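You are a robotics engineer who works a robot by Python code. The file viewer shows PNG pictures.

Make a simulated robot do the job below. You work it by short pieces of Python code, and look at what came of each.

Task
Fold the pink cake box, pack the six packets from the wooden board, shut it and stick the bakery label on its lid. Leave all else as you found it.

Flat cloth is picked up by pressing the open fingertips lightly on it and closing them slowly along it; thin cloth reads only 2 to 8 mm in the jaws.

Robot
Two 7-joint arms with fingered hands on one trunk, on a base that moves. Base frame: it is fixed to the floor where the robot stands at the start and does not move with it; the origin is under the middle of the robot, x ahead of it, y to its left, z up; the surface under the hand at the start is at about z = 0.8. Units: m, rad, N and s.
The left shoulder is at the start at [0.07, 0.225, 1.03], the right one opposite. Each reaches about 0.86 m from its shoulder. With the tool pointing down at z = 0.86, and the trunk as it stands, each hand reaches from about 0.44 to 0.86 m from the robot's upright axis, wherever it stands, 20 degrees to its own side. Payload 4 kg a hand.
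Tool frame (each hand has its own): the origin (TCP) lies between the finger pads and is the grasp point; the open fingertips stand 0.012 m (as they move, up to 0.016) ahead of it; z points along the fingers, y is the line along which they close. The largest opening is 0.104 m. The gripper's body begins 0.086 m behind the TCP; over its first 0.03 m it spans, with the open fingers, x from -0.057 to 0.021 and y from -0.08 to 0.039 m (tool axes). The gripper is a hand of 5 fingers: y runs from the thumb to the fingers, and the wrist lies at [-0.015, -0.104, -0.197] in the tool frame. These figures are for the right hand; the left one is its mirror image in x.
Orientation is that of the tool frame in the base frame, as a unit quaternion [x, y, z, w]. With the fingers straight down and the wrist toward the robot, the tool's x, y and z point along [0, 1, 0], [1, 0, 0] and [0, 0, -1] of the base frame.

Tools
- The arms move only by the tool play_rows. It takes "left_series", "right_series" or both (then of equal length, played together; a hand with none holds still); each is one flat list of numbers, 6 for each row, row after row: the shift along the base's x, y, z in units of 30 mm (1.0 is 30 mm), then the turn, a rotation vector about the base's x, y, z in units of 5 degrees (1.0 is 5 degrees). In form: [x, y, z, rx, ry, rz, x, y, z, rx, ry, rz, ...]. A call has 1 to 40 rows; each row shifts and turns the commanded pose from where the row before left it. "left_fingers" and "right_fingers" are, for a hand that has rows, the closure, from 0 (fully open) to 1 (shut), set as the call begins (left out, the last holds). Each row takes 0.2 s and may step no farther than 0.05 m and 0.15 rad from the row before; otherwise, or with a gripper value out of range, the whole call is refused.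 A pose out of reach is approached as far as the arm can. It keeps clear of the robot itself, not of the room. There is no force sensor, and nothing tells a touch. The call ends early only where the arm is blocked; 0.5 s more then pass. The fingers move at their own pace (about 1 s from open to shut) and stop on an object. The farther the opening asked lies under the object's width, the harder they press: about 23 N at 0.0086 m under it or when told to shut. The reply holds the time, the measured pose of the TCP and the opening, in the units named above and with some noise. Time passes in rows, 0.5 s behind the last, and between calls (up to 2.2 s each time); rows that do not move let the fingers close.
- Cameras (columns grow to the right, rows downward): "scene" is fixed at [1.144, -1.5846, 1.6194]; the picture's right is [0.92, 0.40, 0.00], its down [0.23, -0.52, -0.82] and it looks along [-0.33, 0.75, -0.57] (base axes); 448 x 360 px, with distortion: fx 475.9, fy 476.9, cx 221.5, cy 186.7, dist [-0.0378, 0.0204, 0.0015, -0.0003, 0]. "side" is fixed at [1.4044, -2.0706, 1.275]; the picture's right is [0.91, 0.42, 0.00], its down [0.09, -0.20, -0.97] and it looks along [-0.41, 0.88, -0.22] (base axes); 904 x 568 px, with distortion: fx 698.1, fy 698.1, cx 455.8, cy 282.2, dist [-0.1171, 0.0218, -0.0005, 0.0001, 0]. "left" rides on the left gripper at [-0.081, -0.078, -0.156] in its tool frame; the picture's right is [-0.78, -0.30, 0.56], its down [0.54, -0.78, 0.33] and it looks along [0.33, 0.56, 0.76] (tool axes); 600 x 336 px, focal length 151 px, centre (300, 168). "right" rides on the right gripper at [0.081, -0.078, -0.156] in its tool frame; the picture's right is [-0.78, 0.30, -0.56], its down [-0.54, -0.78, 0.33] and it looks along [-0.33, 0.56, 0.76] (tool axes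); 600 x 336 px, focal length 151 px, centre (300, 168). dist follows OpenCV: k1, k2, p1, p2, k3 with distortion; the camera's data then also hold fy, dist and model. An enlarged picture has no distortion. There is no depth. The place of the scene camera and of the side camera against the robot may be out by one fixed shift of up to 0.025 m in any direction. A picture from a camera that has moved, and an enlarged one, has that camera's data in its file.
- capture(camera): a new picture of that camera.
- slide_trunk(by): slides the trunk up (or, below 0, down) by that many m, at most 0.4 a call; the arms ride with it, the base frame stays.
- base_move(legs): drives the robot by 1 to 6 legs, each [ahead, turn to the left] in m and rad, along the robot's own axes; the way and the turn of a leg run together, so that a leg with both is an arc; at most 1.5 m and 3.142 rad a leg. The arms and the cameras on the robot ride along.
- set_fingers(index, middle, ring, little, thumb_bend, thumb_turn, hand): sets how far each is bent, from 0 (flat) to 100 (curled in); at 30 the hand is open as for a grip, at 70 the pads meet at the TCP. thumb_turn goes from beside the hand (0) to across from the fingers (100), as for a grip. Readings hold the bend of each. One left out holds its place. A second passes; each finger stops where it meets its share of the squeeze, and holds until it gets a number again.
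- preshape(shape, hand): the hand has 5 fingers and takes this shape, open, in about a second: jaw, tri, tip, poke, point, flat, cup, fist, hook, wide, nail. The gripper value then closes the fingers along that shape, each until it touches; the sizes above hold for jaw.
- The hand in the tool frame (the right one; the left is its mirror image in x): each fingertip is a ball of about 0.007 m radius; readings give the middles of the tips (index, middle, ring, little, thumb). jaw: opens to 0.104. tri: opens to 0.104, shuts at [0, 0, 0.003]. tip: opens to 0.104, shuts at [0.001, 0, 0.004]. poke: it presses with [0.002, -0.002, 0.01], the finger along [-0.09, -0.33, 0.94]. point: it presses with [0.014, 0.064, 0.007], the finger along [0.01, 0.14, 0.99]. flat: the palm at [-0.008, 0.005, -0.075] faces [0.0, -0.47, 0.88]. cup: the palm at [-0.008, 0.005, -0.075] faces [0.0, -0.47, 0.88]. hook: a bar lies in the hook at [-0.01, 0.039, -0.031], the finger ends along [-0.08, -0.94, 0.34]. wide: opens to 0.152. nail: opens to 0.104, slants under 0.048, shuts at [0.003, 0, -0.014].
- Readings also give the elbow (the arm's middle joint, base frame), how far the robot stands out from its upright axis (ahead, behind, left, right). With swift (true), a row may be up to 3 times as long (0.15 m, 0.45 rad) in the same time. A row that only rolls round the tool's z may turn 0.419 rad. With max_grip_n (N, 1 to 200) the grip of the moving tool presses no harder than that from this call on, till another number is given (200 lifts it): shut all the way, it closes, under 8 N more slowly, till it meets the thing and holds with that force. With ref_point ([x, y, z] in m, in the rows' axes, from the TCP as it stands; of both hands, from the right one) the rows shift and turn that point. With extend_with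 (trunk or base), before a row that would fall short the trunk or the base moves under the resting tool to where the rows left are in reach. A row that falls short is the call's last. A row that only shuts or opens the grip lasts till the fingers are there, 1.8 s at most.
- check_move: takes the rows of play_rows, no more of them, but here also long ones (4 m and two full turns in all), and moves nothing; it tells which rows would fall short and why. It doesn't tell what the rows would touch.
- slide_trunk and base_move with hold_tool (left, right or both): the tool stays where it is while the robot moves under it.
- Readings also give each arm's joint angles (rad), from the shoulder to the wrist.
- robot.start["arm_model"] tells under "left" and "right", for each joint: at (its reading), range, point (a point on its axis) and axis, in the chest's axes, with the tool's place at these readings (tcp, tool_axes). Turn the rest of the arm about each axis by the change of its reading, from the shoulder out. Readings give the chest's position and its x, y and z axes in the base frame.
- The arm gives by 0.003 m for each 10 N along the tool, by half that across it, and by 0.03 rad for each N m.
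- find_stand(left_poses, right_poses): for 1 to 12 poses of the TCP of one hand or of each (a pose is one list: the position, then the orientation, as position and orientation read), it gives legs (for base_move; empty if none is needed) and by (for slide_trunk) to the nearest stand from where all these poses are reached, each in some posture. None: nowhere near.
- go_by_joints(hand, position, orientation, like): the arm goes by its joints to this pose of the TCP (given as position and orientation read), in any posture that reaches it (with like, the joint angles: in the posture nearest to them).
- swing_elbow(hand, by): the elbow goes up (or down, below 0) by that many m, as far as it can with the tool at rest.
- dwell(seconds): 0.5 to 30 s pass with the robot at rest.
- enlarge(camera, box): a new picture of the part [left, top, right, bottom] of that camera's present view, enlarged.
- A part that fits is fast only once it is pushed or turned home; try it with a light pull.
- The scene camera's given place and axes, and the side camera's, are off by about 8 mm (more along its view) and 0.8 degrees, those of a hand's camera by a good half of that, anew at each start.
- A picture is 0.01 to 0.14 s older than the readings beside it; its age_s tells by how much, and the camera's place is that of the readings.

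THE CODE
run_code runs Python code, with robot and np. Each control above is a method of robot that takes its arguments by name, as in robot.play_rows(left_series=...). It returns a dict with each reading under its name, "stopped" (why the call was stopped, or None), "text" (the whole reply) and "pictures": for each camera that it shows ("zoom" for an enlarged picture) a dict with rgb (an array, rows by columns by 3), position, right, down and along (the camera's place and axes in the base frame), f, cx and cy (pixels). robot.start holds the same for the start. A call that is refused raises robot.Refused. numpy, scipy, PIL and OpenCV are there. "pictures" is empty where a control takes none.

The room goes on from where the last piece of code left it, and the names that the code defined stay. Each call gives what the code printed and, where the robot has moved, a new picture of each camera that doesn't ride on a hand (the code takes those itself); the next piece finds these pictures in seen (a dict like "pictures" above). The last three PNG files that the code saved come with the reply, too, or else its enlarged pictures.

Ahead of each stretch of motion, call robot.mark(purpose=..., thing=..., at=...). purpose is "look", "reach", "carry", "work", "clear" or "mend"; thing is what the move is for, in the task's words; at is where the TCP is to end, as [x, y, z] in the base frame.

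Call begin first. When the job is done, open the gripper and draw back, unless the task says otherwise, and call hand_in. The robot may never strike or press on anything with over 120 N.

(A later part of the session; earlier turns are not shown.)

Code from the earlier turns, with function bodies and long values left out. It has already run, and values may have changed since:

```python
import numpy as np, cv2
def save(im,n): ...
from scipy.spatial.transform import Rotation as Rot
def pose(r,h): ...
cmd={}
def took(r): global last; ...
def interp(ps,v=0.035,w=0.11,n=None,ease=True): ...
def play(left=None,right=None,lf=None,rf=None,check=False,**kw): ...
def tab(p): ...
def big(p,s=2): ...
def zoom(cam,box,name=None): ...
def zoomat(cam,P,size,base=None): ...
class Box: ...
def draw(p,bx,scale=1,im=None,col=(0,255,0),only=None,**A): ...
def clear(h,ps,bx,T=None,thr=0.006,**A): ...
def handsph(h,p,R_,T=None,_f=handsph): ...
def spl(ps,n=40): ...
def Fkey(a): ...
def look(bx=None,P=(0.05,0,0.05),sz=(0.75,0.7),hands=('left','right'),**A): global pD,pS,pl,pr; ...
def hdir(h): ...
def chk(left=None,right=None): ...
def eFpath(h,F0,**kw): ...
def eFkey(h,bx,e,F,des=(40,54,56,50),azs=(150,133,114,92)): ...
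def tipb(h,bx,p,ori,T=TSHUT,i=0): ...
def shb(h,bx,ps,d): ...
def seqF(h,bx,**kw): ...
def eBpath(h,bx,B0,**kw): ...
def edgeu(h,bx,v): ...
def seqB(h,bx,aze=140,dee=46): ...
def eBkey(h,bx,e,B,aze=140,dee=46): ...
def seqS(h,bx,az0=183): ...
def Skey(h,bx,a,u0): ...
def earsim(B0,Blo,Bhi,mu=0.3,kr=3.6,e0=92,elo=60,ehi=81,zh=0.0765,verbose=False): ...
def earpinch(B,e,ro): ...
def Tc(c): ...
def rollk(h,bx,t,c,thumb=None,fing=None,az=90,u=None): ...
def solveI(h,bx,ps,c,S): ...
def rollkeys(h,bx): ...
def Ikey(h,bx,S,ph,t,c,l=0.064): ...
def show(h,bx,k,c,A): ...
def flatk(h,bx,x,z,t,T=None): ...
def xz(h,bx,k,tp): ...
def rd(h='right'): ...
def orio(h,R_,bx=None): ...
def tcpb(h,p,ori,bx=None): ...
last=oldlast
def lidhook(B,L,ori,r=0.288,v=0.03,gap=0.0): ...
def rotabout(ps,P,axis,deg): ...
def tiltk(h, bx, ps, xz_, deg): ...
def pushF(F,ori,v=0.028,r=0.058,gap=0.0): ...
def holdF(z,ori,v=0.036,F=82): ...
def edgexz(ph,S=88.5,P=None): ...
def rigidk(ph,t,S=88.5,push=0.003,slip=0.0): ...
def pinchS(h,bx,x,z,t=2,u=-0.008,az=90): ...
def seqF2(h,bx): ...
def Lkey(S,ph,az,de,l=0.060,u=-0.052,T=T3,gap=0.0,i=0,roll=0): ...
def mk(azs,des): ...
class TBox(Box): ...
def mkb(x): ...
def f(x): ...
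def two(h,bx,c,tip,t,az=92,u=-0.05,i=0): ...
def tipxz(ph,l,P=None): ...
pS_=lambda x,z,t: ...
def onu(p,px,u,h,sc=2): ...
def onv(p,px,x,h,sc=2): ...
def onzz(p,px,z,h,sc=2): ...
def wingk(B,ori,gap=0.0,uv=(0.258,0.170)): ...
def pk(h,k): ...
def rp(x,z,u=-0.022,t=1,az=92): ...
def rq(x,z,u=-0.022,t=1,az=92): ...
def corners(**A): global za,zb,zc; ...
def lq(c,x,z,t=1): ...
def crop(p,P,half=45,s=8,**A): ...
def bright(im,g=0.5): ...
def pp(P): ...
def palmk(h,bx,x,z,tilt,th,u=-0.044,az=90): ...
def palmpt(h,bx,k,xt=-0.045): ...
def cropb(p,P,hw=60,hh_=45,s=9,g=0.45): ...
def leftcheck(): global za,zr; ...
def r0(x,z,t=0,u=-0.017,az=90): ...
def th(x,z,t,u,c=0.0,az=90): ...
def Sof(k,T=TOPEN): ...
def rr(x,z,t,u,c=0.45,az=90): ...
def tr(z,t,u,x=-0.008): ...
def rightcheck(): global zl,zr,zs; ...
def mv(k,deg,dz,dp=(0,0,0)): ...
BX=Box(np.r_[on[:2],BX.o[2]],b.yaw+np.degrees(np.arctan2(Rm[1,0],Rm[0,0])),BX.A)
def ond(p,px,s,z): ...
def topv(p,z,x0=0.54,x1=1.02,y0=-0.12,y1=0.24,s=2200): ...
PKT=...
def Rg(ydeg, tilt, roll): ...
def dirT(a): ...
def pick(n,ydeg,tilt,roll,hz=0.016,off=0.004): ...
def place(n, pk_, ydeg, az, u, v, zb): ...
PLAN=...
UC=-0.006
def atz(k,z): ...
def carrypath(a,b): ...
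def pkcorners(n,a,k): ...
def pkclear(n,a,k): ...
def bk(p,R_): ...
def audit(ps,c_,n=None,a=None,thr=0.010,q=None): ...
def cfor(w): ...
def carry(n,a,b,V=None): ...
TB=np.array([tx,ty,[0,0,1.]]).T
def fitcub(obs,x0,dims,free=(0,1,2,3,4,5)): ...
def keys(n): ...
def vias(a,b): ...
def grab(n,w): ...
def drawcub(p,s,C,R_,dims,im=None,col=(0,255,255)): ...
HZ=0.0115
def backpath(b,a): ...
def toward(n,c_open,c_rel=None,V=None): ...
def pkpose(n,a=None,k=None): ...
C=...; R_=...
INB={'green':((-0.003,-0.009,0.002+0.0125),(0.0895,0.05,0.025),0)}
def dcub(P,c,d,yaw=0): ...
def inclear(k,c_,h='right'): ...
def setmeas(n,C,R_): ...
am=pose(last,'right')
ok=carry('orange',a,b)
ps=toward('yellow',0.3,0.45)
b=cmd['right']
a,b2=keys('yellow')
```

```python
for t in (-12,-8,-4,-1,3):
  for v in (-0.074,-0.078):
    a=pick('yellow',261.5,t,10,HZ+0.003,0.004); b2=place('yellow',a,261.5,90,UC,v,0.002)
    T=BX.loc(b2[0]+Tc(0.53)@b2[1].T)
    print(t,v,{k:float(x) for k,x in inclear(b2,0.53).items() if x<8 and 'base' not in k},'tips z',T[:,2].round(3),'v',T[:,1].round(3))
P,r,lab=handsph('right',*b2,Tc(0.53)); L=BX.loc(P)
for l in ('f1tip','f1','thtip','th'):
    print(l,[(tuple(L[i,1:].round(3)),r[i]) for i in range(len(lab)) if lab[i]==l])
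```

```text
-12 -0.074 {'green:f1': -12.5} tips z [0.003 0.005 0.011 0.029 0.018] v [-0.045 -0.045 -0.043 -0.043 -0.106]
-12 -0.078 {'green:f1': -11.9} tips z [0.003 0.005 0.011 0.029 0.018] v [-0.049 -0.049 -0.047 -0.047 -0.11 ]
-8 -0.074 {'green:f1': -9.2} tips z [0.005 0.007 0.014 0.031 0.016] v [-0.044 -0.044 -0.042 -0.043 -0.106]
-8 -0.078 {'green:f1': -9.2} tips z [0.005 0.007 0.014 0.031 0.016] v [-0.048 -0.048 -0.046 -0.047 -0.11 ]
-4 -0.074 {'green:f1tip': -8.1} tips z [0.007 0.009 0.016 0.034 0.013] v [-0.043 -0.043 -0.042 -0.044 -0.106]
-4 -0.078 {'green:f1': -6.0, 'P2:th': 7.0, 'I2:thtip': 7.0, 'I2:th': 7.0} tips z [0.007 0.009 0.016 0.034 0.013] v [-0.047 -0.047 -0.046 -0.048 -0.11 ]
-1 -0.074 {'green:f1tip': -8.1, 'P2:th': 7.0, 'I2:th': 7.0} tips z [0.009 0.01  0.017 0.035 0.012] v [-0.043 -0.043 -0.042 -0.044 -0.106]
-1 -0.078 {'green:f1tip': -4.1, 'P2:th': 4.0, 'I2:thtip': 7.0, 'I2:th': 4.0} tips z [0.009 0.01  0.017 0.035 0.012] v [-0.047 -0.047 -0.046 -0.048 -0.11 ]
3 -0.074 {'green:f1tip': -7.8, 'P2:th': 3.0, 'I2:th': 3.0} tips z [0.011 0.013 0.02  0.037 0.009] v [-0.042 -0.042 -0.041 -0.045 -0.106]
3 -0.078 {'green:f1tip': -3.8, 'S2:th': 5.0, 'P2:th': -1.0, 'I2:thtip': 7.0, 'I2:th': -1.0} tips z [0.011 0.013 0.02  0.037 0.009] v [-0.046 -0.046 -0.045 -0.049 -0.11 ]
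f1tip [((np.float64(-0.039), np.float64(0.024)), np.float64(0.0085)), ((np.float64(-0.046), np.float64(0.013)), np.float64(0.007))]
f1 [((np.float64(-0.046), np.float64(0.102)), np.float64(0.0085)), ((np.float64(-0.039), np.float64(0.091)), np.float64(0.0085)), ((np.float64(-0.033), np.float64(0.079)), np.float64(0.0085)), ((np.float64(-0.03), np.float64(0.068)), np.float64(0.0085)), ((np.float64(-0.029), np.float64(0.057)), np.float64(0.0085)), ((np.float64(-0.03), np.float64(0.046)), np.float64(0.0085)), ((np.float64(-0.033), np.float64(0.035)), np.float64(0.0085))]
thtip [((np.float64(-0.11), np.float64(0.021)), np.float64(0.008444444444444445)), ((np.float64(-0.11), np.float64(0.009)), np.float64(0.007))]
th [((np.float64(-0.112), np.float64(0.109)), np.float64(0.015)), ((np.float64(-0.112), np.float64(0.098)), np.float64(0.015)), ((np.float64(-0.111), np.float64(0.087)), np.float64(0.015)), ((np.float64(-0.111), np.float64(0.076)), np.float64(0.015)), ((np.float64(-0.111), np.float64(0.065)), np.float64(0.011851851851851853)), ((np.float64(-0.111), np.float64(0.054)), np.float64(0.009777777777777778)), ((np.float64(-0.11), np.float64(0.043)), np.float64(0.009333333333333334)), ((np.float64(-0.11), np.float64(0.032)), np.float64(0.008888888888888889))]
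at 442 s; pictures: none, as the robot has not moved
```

```python
PLAN['yellow']=(261.5,-1,10,90,-0.076,0.001,0.004)
a,_=keys('yellow'); b=cmd['right']
b1=(b[0]+BX.R@np.array([0,-0.0015,0]),b[1])
robot.mark(purpose='clear',thing='orange packet',at=(b[0]+[0,0,0.07]).round(3).tolist())
play(None,[b1],rf=0.455); rd('right')
b=cmd['right']
V=backpath(b,a); V[2]=(V[2][0]+BX.R@np.array([-0.008,-0.003,0.002]),V[2][1])
ps=toward('yellow',0.3,0.45,V)
print([BX.loc(k[0]).round(3).tolist() for k in ps]); print(last['right_gripper_width'])
```

```text
right pos [ 0.697 -0.623  0.819] err mm [ 0.8 -1.3  3.1] rot [ 0.2 -0.2  0. ] w 0.0444 q [ 0.72  0.37 -1.45  1.56 -2.16  0.69  2.57] elb [ 1.009 -0.356  1.085]
[54.0, 54.0, 55.0, 60.0, 50.0, 100.0] x,z: [(0.223, 0.013), (0.223, 0.015), (0.223, 0.023), (0.22, 0.037), (0.157, 0.013)] u [-0.015  0.001  0.017  0.031 -0.006] err [-1.4  0.7  3.1]
20 every row is in reach {'S1:f1': 10, 'P1:f1': 3, 'I1:f2': 8, 'I1:f1': 3, 'P1:f2': 8, 'arm:T': 11, 'T:wrist': 8}
[[-0.007, 0.062, 0.032], [-0.013, 0.061, 0.067], [-0.033, 0.044, 0.089], [-0.036, 0.008, 0.097], [-0.034, -0.028, 0.101], [-0.034, -0.064, 0.103], [-0.036, -0.101, 0.105], [-0.036, -0.137, 0.106], [-0.03, -0.173, 0.106], [-0.022, -0.208, 0.106], [-0.009, -0.242, 0.105], [0.014, -0.27, 0.104], [0.046, -0.287, 0.103], [0.081, -0.297, 0.1], [0.117, -0.3, 0.095], [0.15, -0.294, 0.082], [0.177, -0.275, 0.068], [0.189, -0.262, 0.04], [0.189, -0.262, 0.029], [0.189, -0.262, 0.022]]
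0.0444
at 443 s; pictures: scene, side
```

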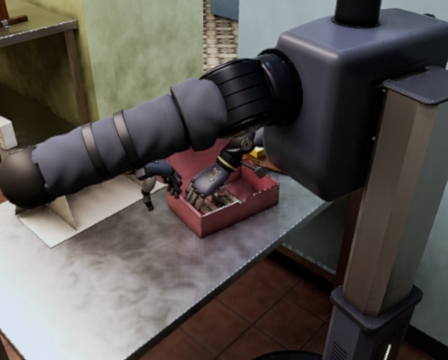

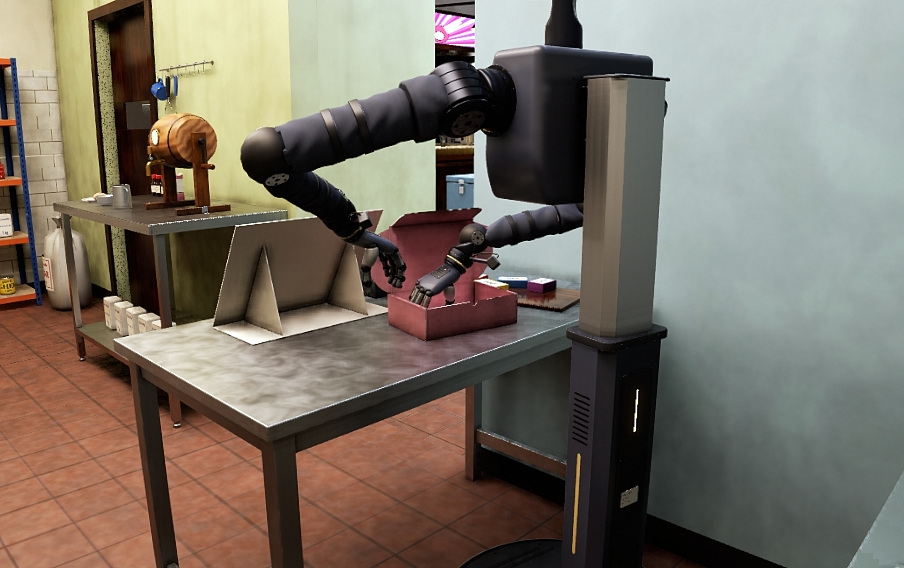

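```python
r=robot.capture(camera='right'); print({k:r[k] for k in r if k in('right_gripper_width','right_bend','time')}); print(list(r.keys()))
look(BX)
z=zoom('right',[215,125,385,265]); save(big(z,2),'c')
```

```text
{}
['stopped', 'text', 'taken', 'pictures']
at 443 s; pictures: a.png, b.png, c.png
```

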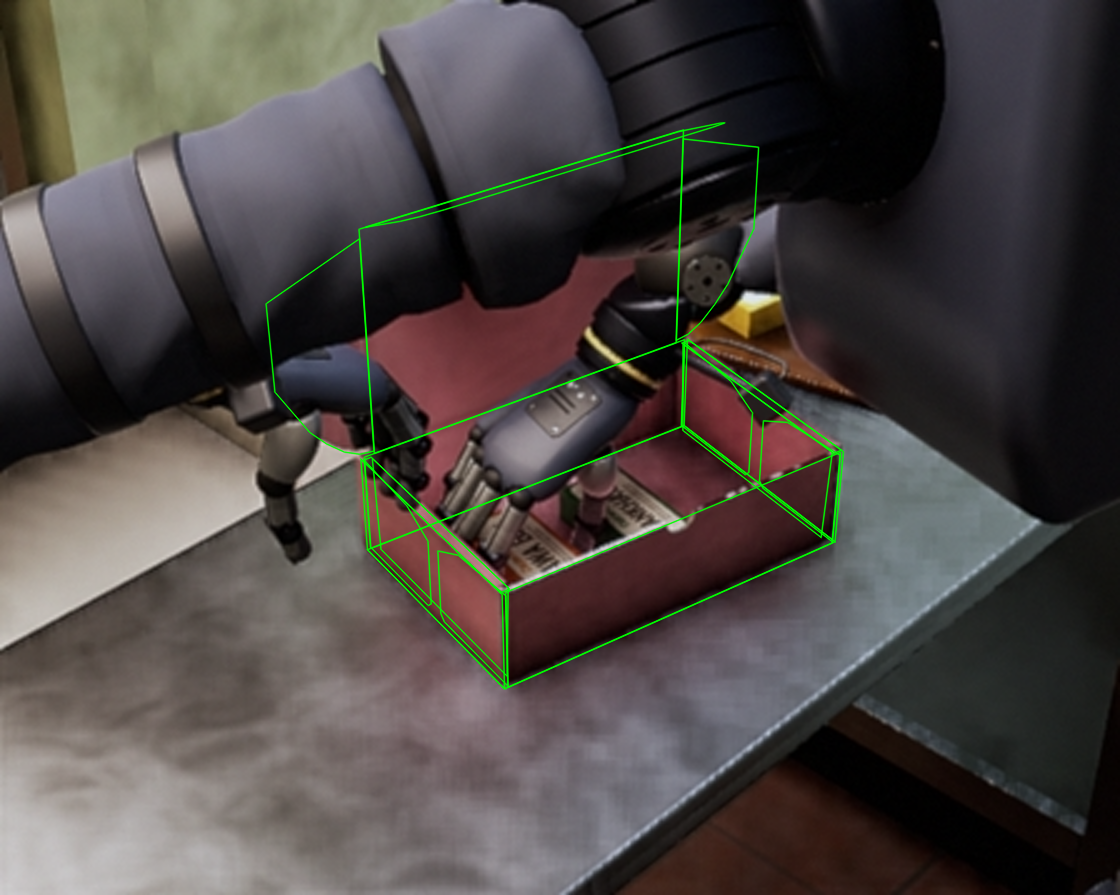

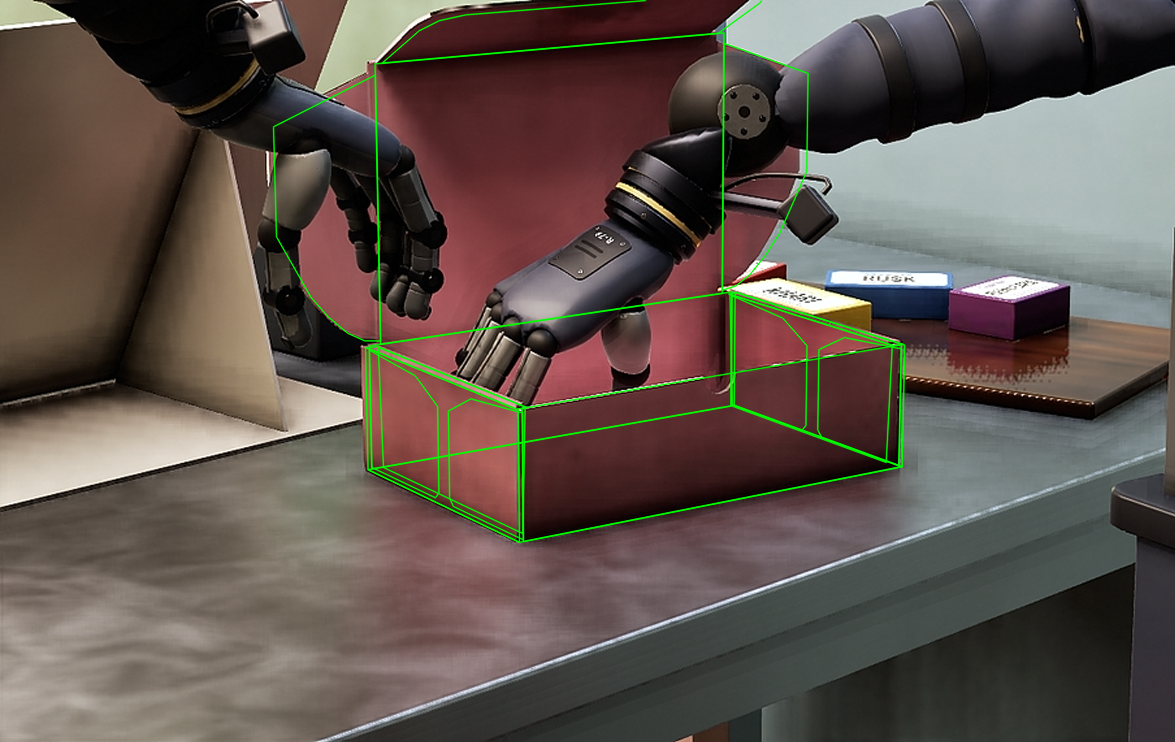

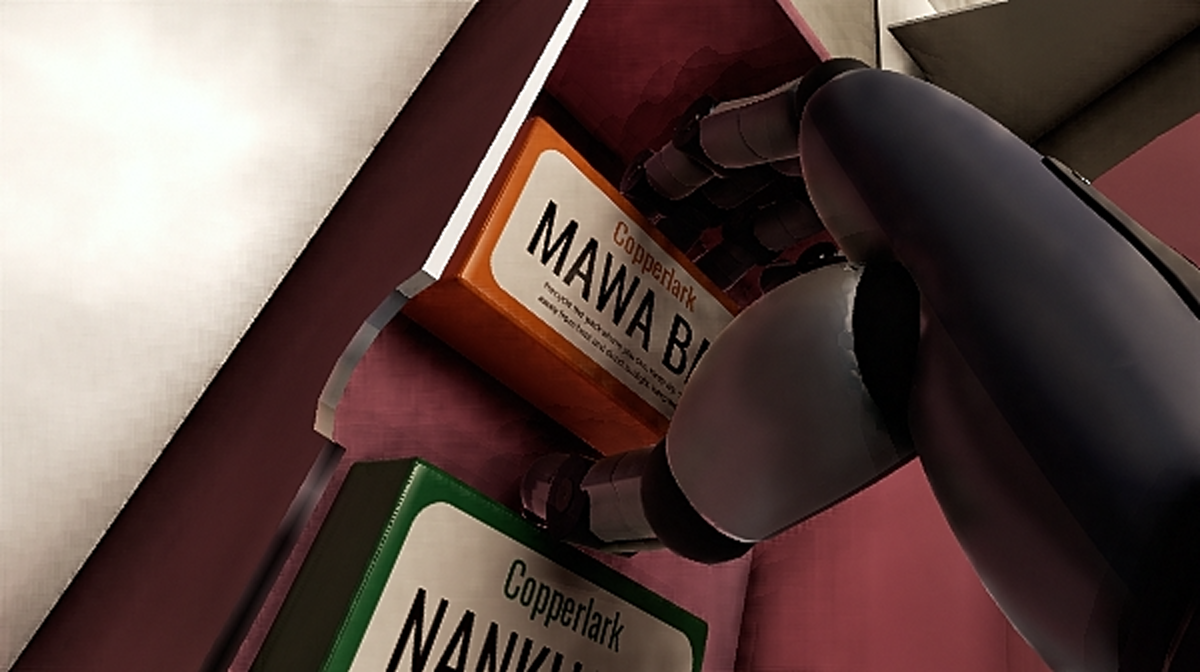

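```python
play(None,ps[:3])
robot.mark(purpose='reach',thing='yellow packet',at=a[0].round(3).tolist())
play(None,ps[3:],rf=0.3); rd('right')
look(BX)
z=zoom('right',[215,105,385,245]); im=drawcub(z,2,*pkpose('yellow')); save(im,'b')
```

```text
right pos [ 0.731 -0.622  0.894] err mm [ 3.2 -2.1  3.4] rot [-0.  -0.   0.2] w 0.0564 q [ 0.76  0.49 -1.39  1.88 -2.23  0.86  2.75] elb [ 1.033 -0.324  1.104]
right pos [ 0.698 -0.244  0.826] err mm [ 2.1 -0.9  2.3] rot [-0.2 -0.3  0.2] w 0.0711 q [ 0.94  0.54 -1.21  0.7  -1.22  1.08  1.26] elb [ 1.013 -0.293  1.15 ]
[42.0, 42.0, 42.0, 42.0, 43.0, 99.0] x,z: [(-0.088, 0.019), (-0.086, 0.022), (-0.084, 0.028), (-0.082, 0.044), (-0.174, 0.022)] u [0.179 0.196 0.211 0.225 0.191] err [-2.3 -0.3  2.3]
at 449 s; pictures: scene, side, a.png, c.png, b.png
```

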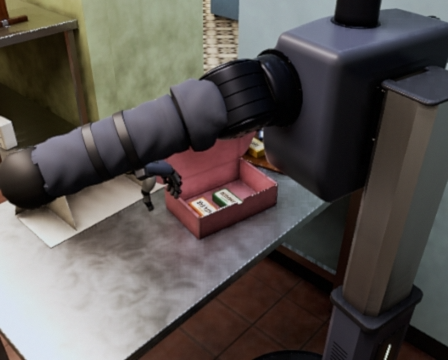

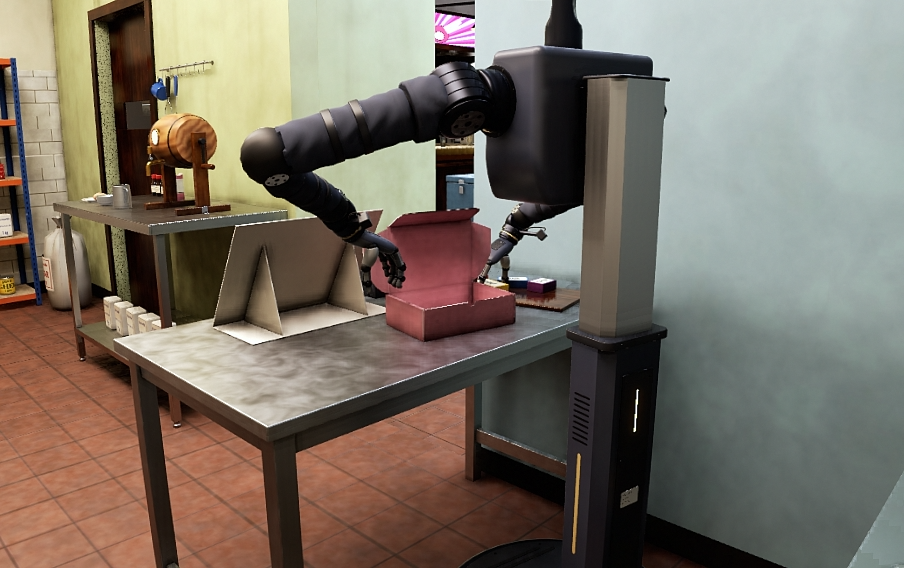

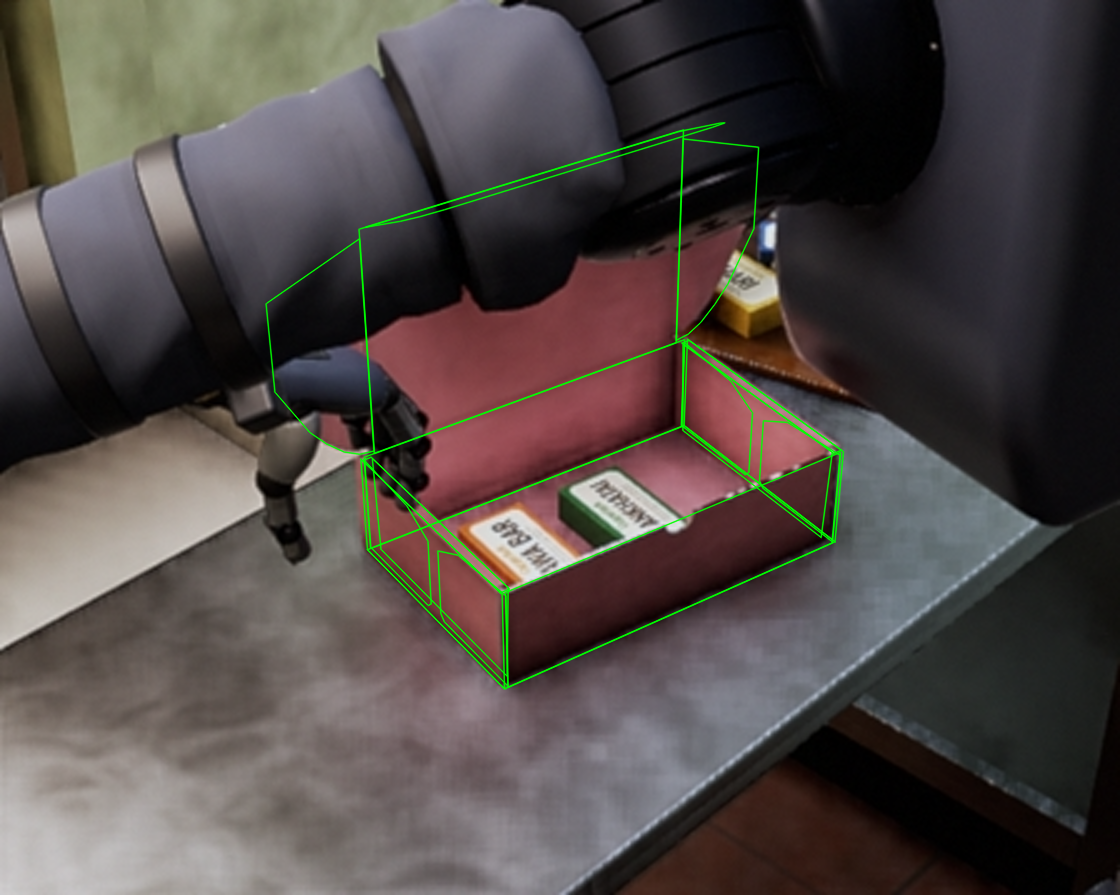

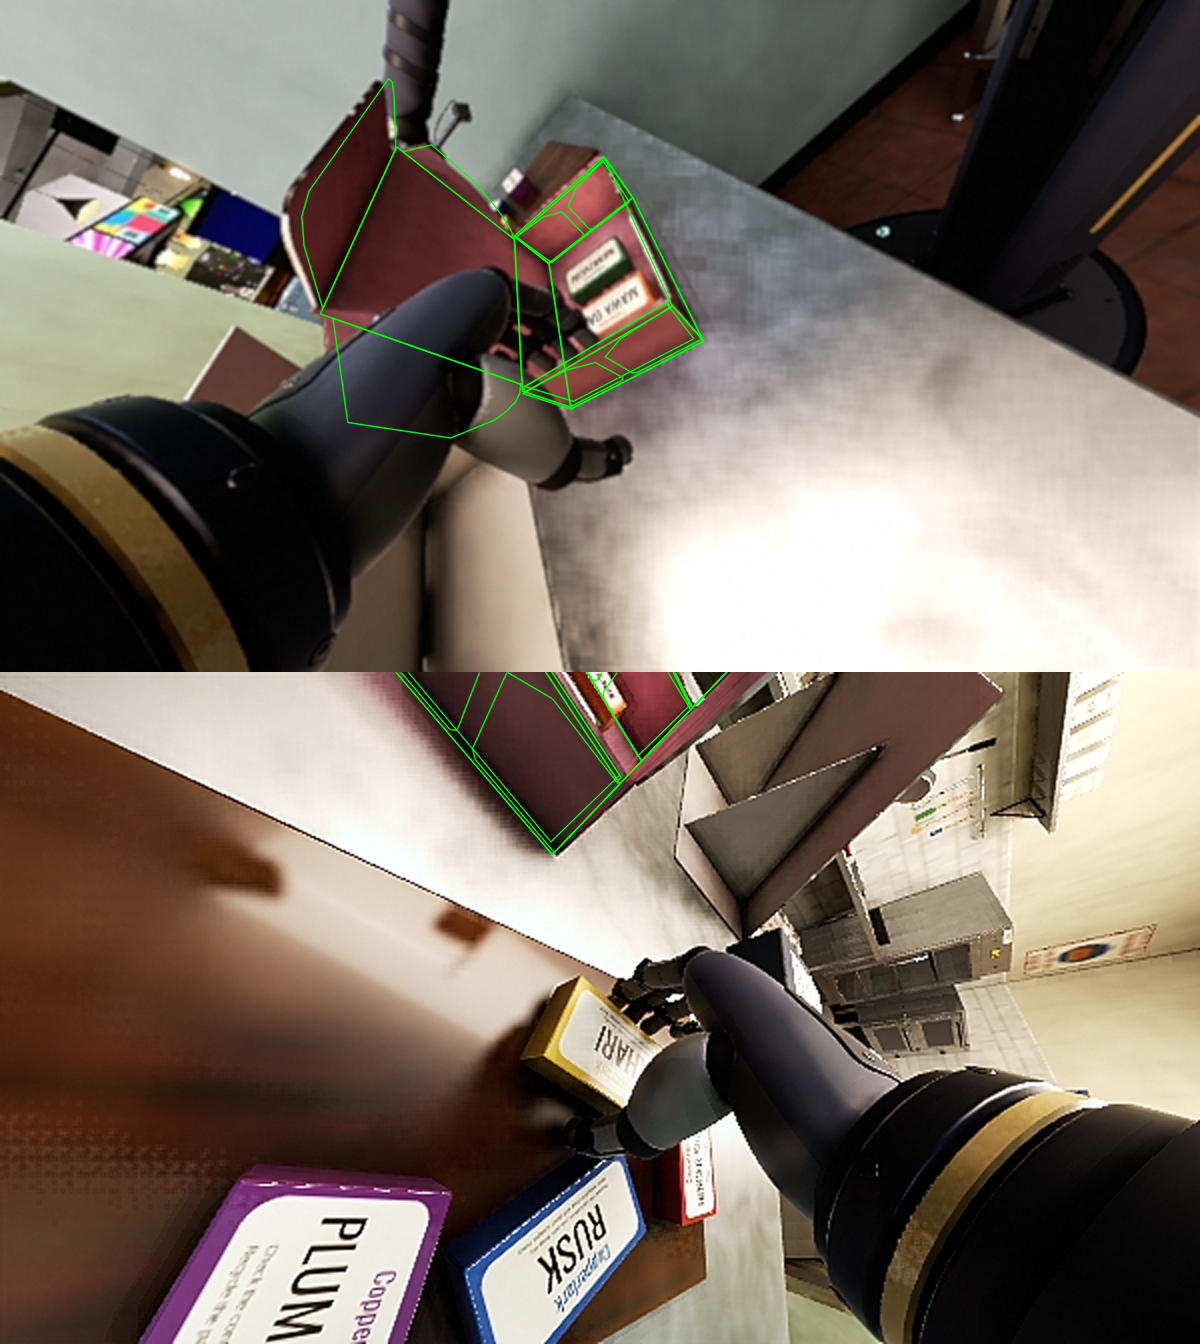

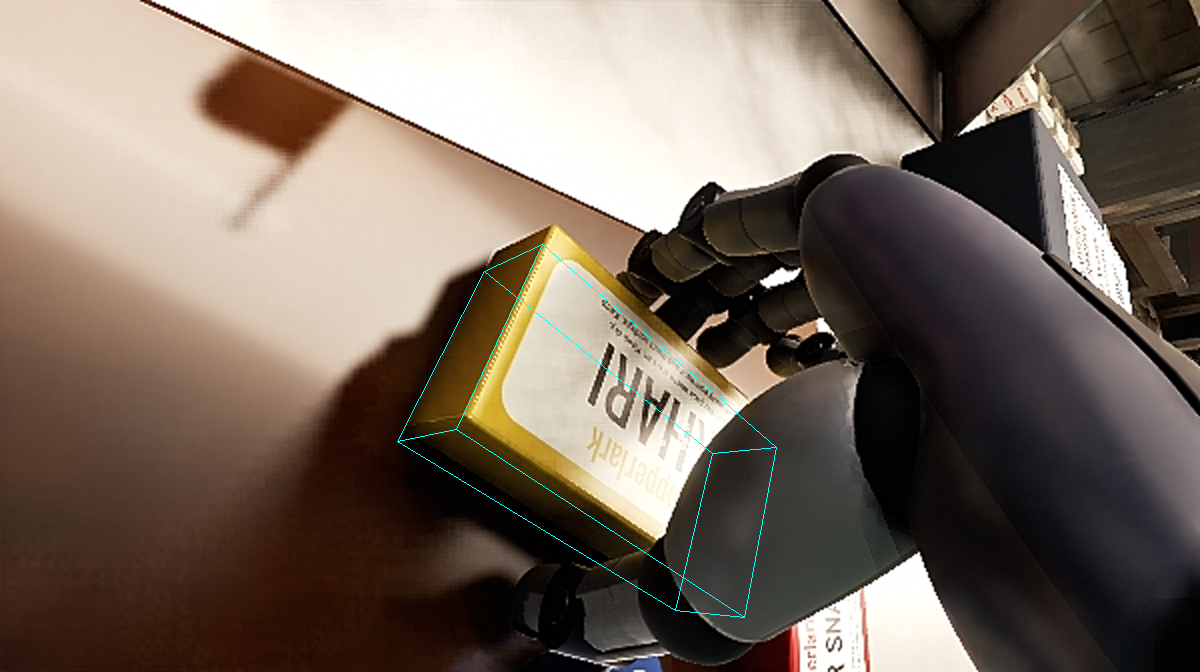

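```python
zY=zoom('right',[60,200,400,336]); im=drawcub(zY,2,*pkpose('red'))
for n in('blue','purple'): im=drawcub(zY,2,*pkpose(n),im=im)
save(im,'a')
zR=zoom('right',[290,210,400,290]); save(drawcub(zR,2,*pkpose('red')),'b')
print(grab('yellow',0.051))
z=zoom('right',[215,105,385,245]); im=drawcub(z,2,*pkpose('yellow')); save(im,'c')
```

```text
right pos [ 0.699 -0.244  0.826] err mm [ 2.9 -1.6  2.3] rot [-0.2 -0.3  0.2] w 0.0468 q [ 0.94  0.54 -1.21  0.71 -1.22  1.08  1.27] elb [ 1.012 -0.291  1.151]
[51.0, 51.0, 52.0, 56.0, 55.0, 100.0] x,z: [(-0.098, 0.018), (-0.097, 0.022), (-0.097, 0.029), (-0.099, 0.043), (-0.162, 0.022)] u [0.179 0.195 0.212 0.225 0.187] err [-3.3 -0.2  2.3]
0.0468
at 450 s; pictures: scene, side, a.png, b.png, c.png
```

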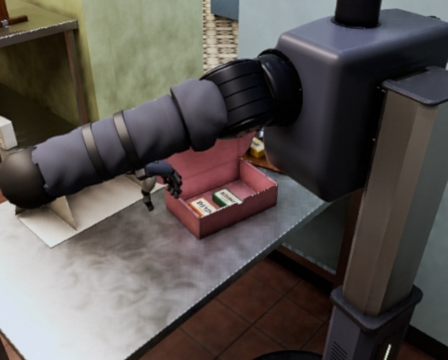

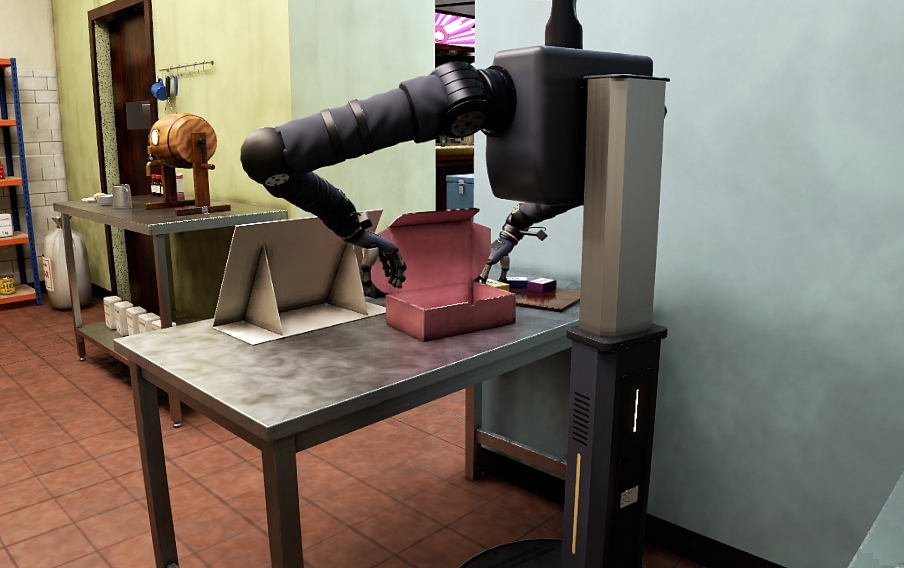

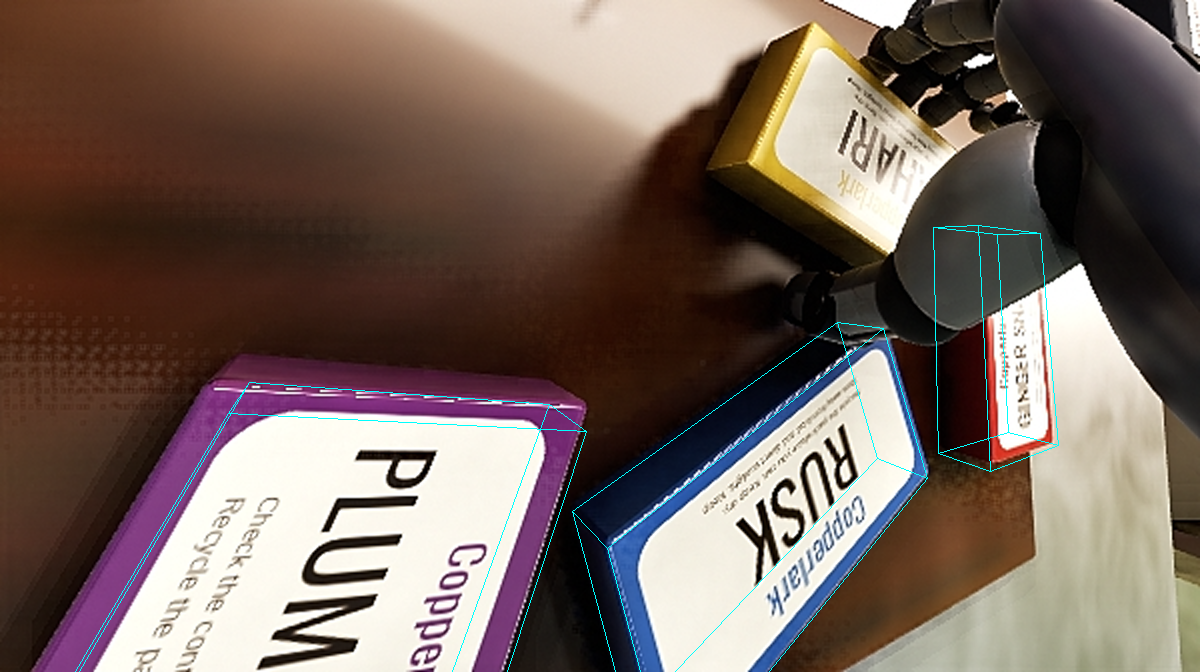

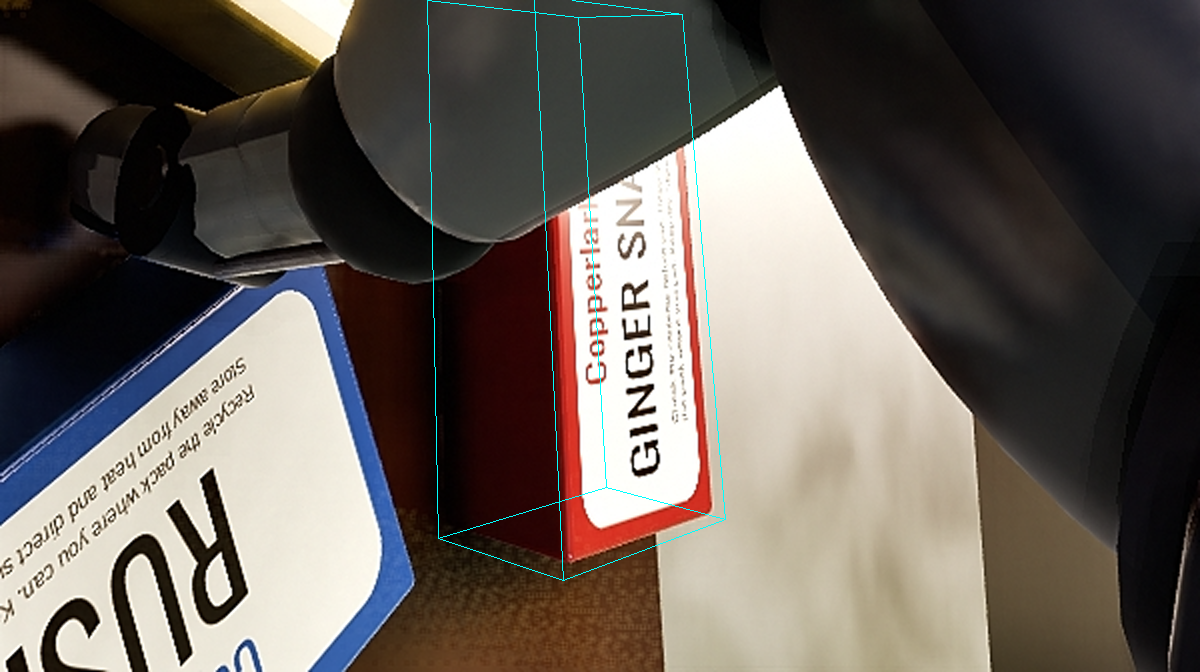

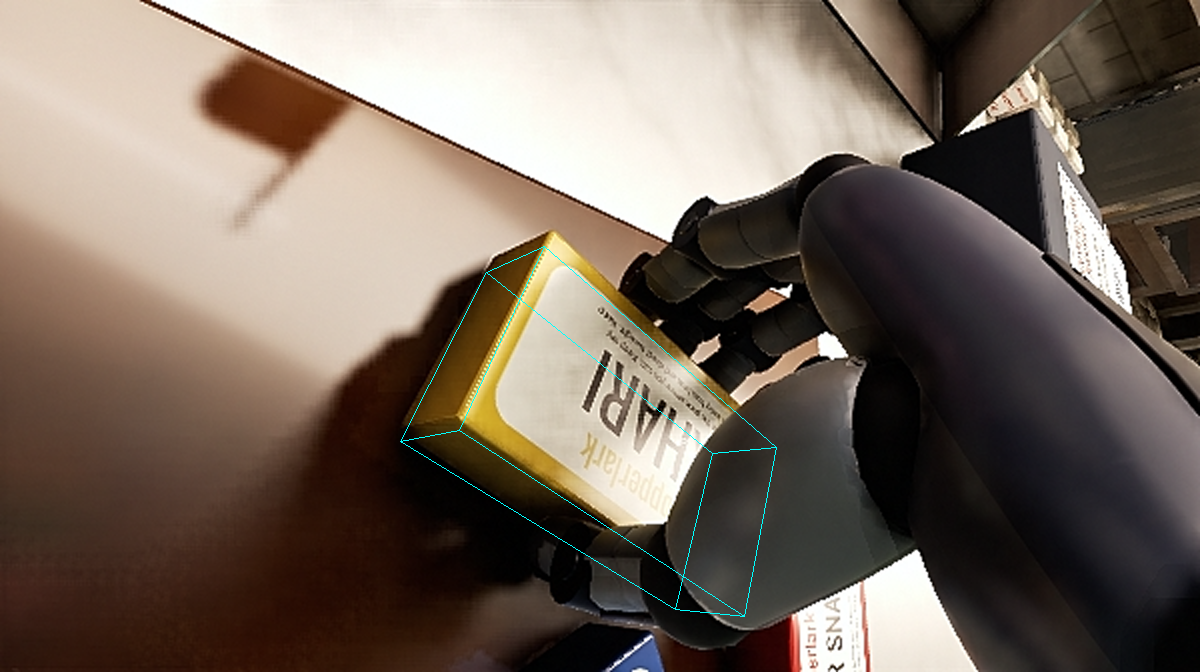

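```python
took(robot.dwell(seconds=0.5)); rd('right'); print(last['right_gripper_width'])
z=zoom('right',[215,105,385,245]); save(big(z,2),'a')
pS=zoomat('scene',BX.W((0,0,0.03)),0.45); save(draw(pS,BX,2.5),'b')
pD=zoomat('side',BX.W((0,0,0.03)),0.45); save(draw(pD,BX,1.3),'c')
```

```text
[51.0, 51.0, 52.0, 56.0, 55.0, 100.0] x,z: [(-0.099, 0.019), (-0.098, 0.022), (-0.097, 0.029), (-0.099, 0.043), (-0.161, 0.022)] u [0.18  0.196 0.213 0.225 0.187] err [-3.1  0.2  2.3]
0.0458
at 450 s; pictures: scene, side, a.png, b.png, c.png
```

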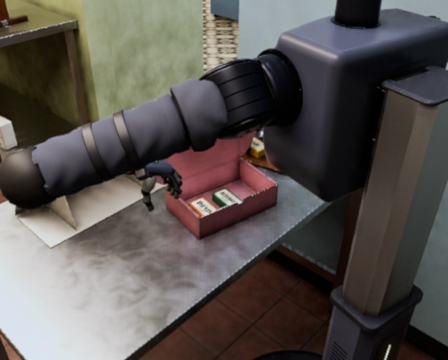

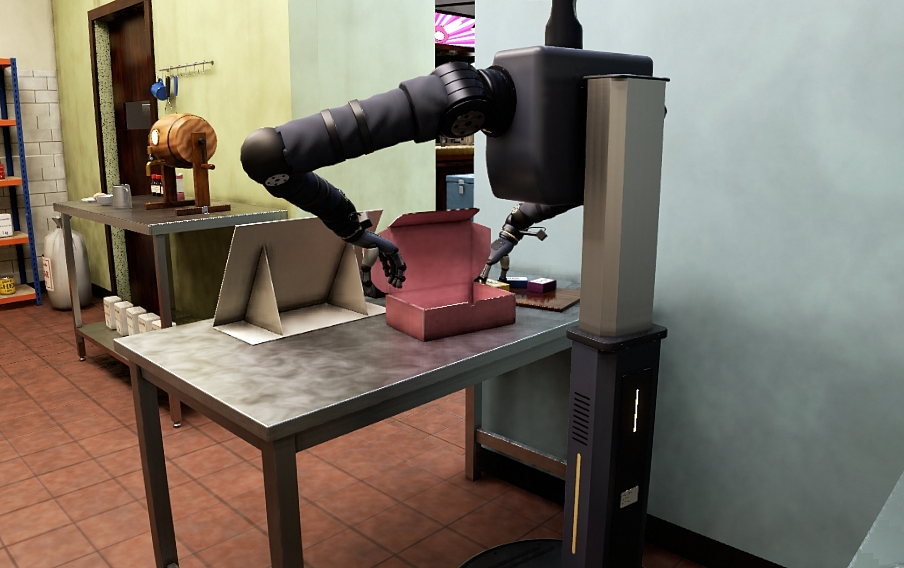

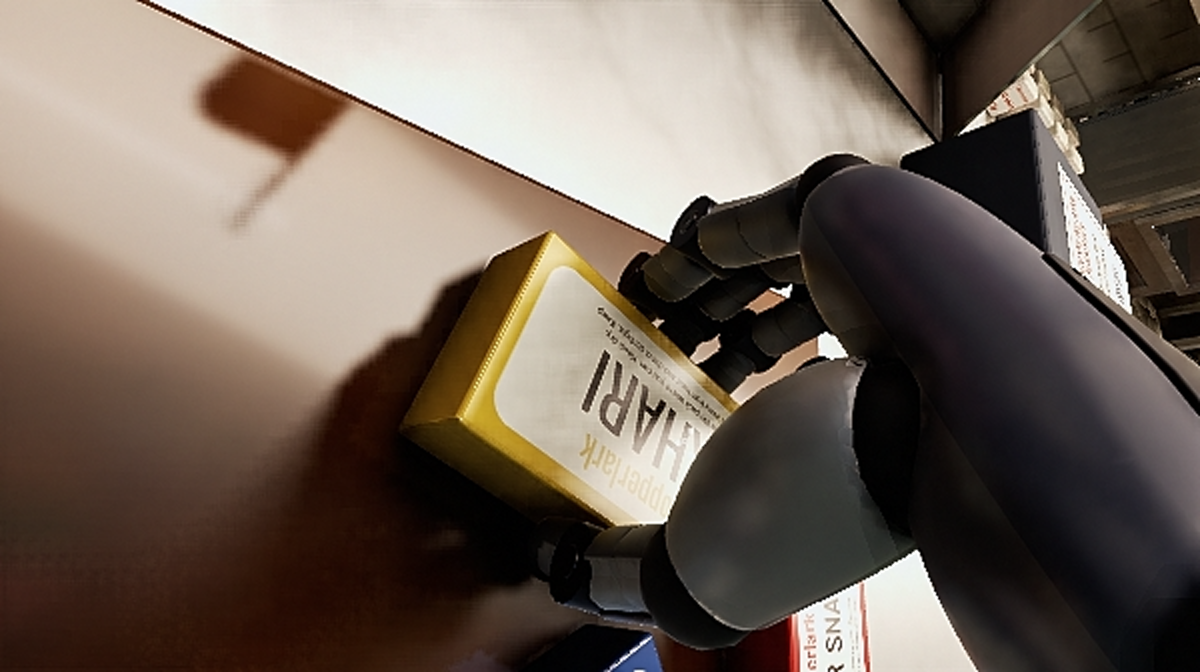

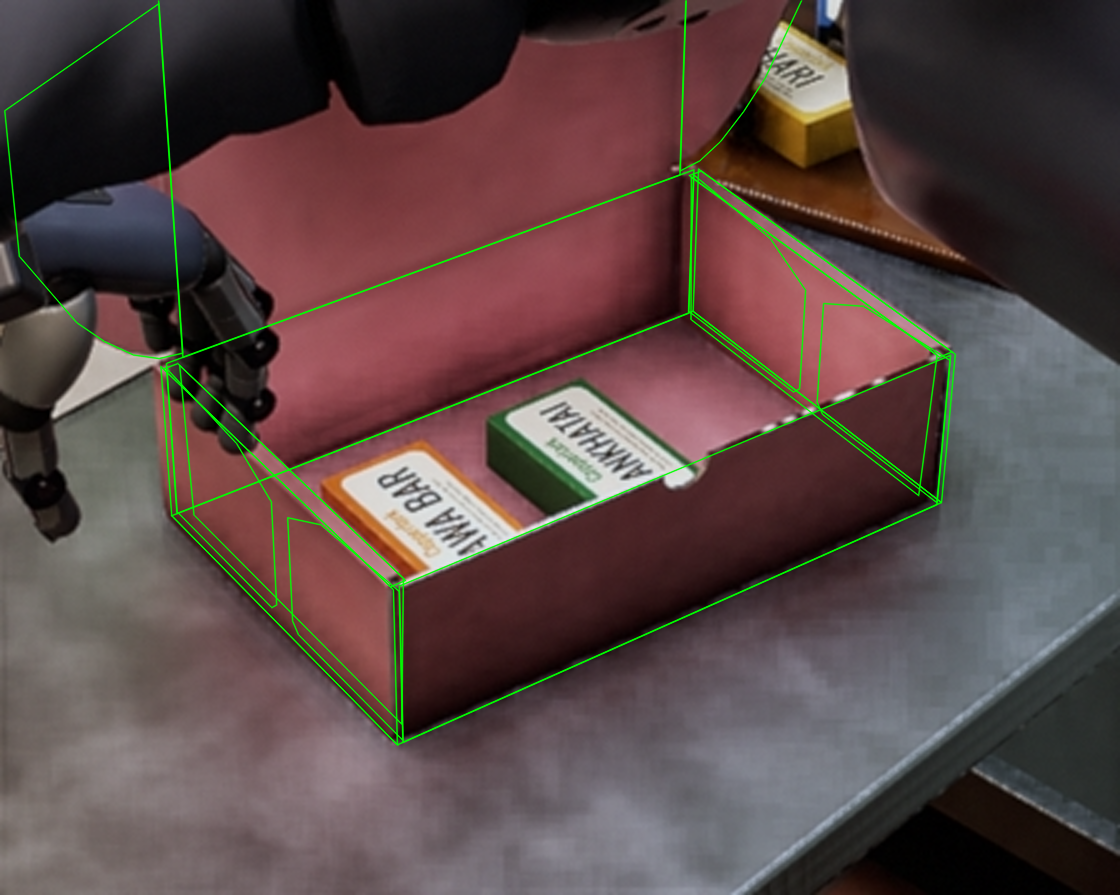

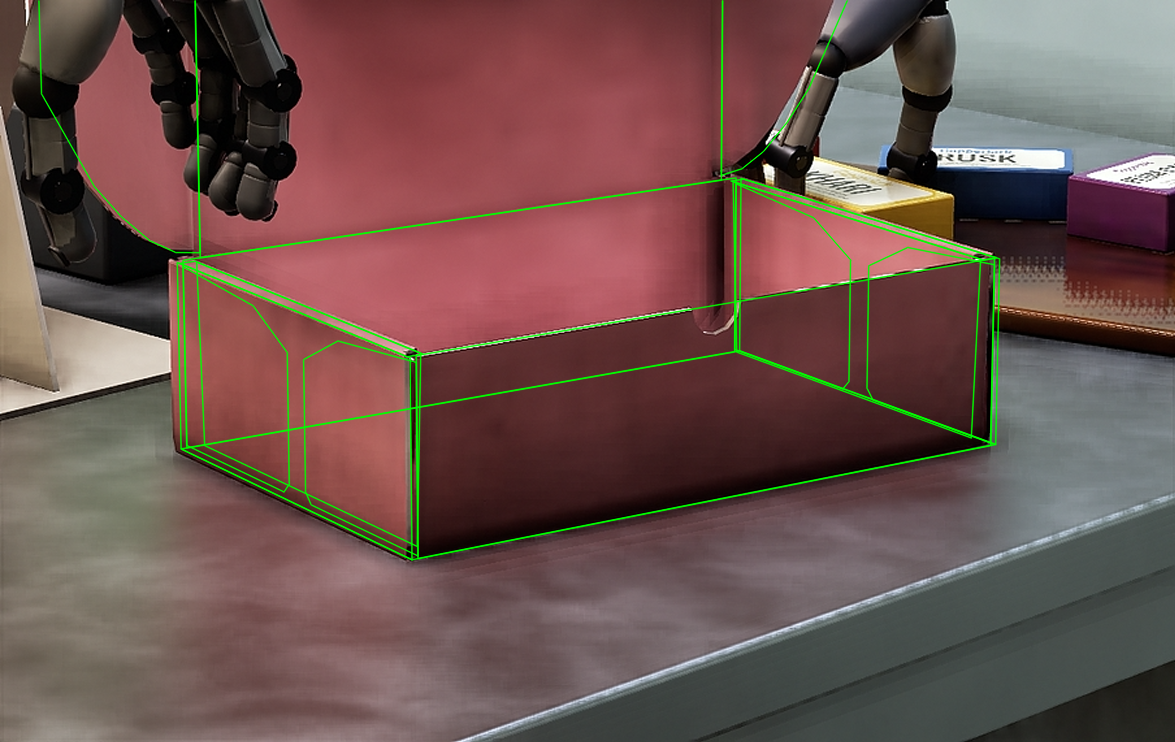

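```python
print([k for k in vars(BX)])
K=PKT['yellow']; dims=(K['L'],K['W'],0.025)
# axis -8.5; y=261.5=a-90 -> fingers at s_y=-1; index side = dirT(351.5)= +axis
C,R_=fitcub([(z,2,(551,232),(1,-1,1)),(z,2,(458,419),(1,1,1)),(z,2,(401,429),(1,1,-1)),(z,2,(492,257),(1,-1,-1))],[0.733,0.0,0.8245,-8.5,0,0],dims,free=(0,1,3))
save(drawcub(z,2,C,R_,dims),'a')
for nm,px in (('g1',(487,422)),('g2',(581,380)),('g3',(596,497)),('g4',(690,458)),('o1',(322,484)),('o2',(425,440)),('o3',(522,528))):
    print(nm,BX.loc(ond(pS,px,2.5,0.8275)).round(4))
```

```text
['o', 'yaw', 'A']
[ 0.733 -0.003  0.825 -9.021  0.     0.   ] [1.1 1.3 0.8 1.4]
g1 [0.036 0.01  0.026]
g2 [ 0.039 -0.039  0.026]
g3 [-0.03   0.003  0.026]
g4 [-0.03  -0.044  0.026]
o1 [0.038 0.088 0.026]
o2 [0.04  0.038 0.026]
o3 [-0.03   0.038  0.026]
at 450 s; pictures: a.png
```

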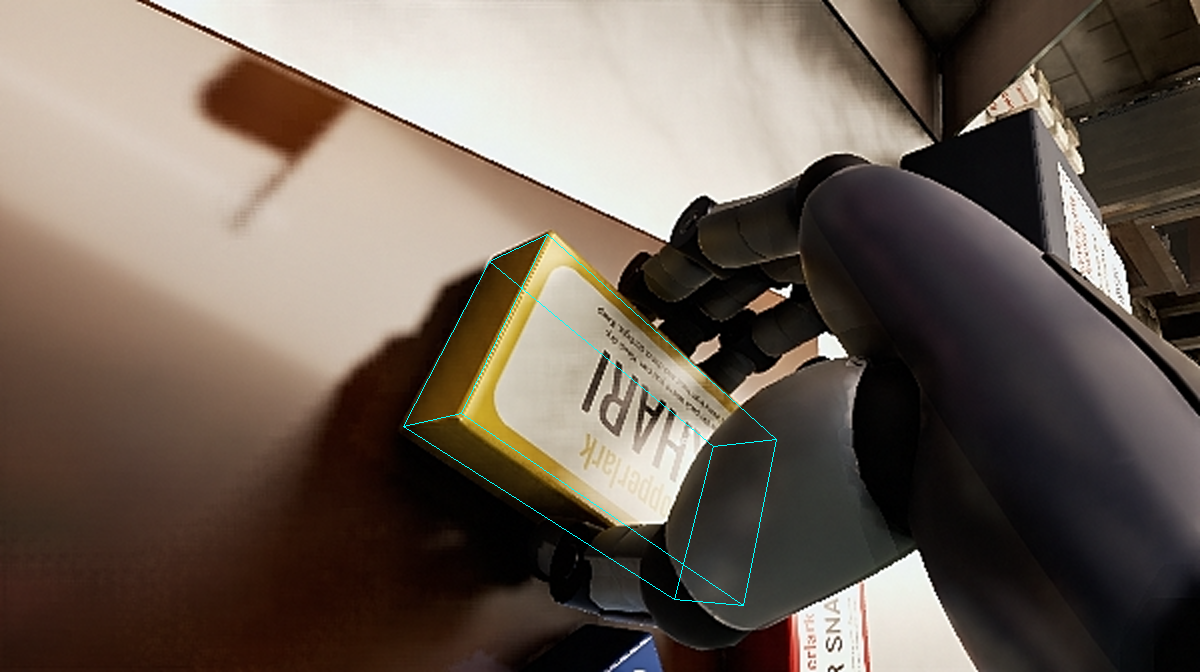

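```python
PKT['yellow']['W']=0.052; setmeas('yellow',C,R_)
BX=Box(BX.W((0.001,0.003,0)),BX.yaw,BX.A)
INB['green']=((-0.008,-0.021,0.0135),(0.0895,0.05,0.025),4.5); INB['orange']=((-0.013,0.060,0.014),(0.102,0.05,0.026),1)
def drawin(p,s,im=None):
    im=draw(p,BX,s,only=('base','F','B','I1','I2','S1','S2','P1','P2')) if im is None else im
    for n,(c,d,yw) in INB.items(): im=drawcub(p,s,BX.W(c),BX.R@Rot.from_euler('z',yw,degrees=True).as_matrix(),d,im=im)
    return im
zl=zoom('left',[235,70,375,210]); save(drawin(zl,2),'a'); save(drawin(pS,2.5),'b'); save(drawin(pD,1.3),'c')
```

```text
at 450 s; pictures: a.png, b.png, c.png
```

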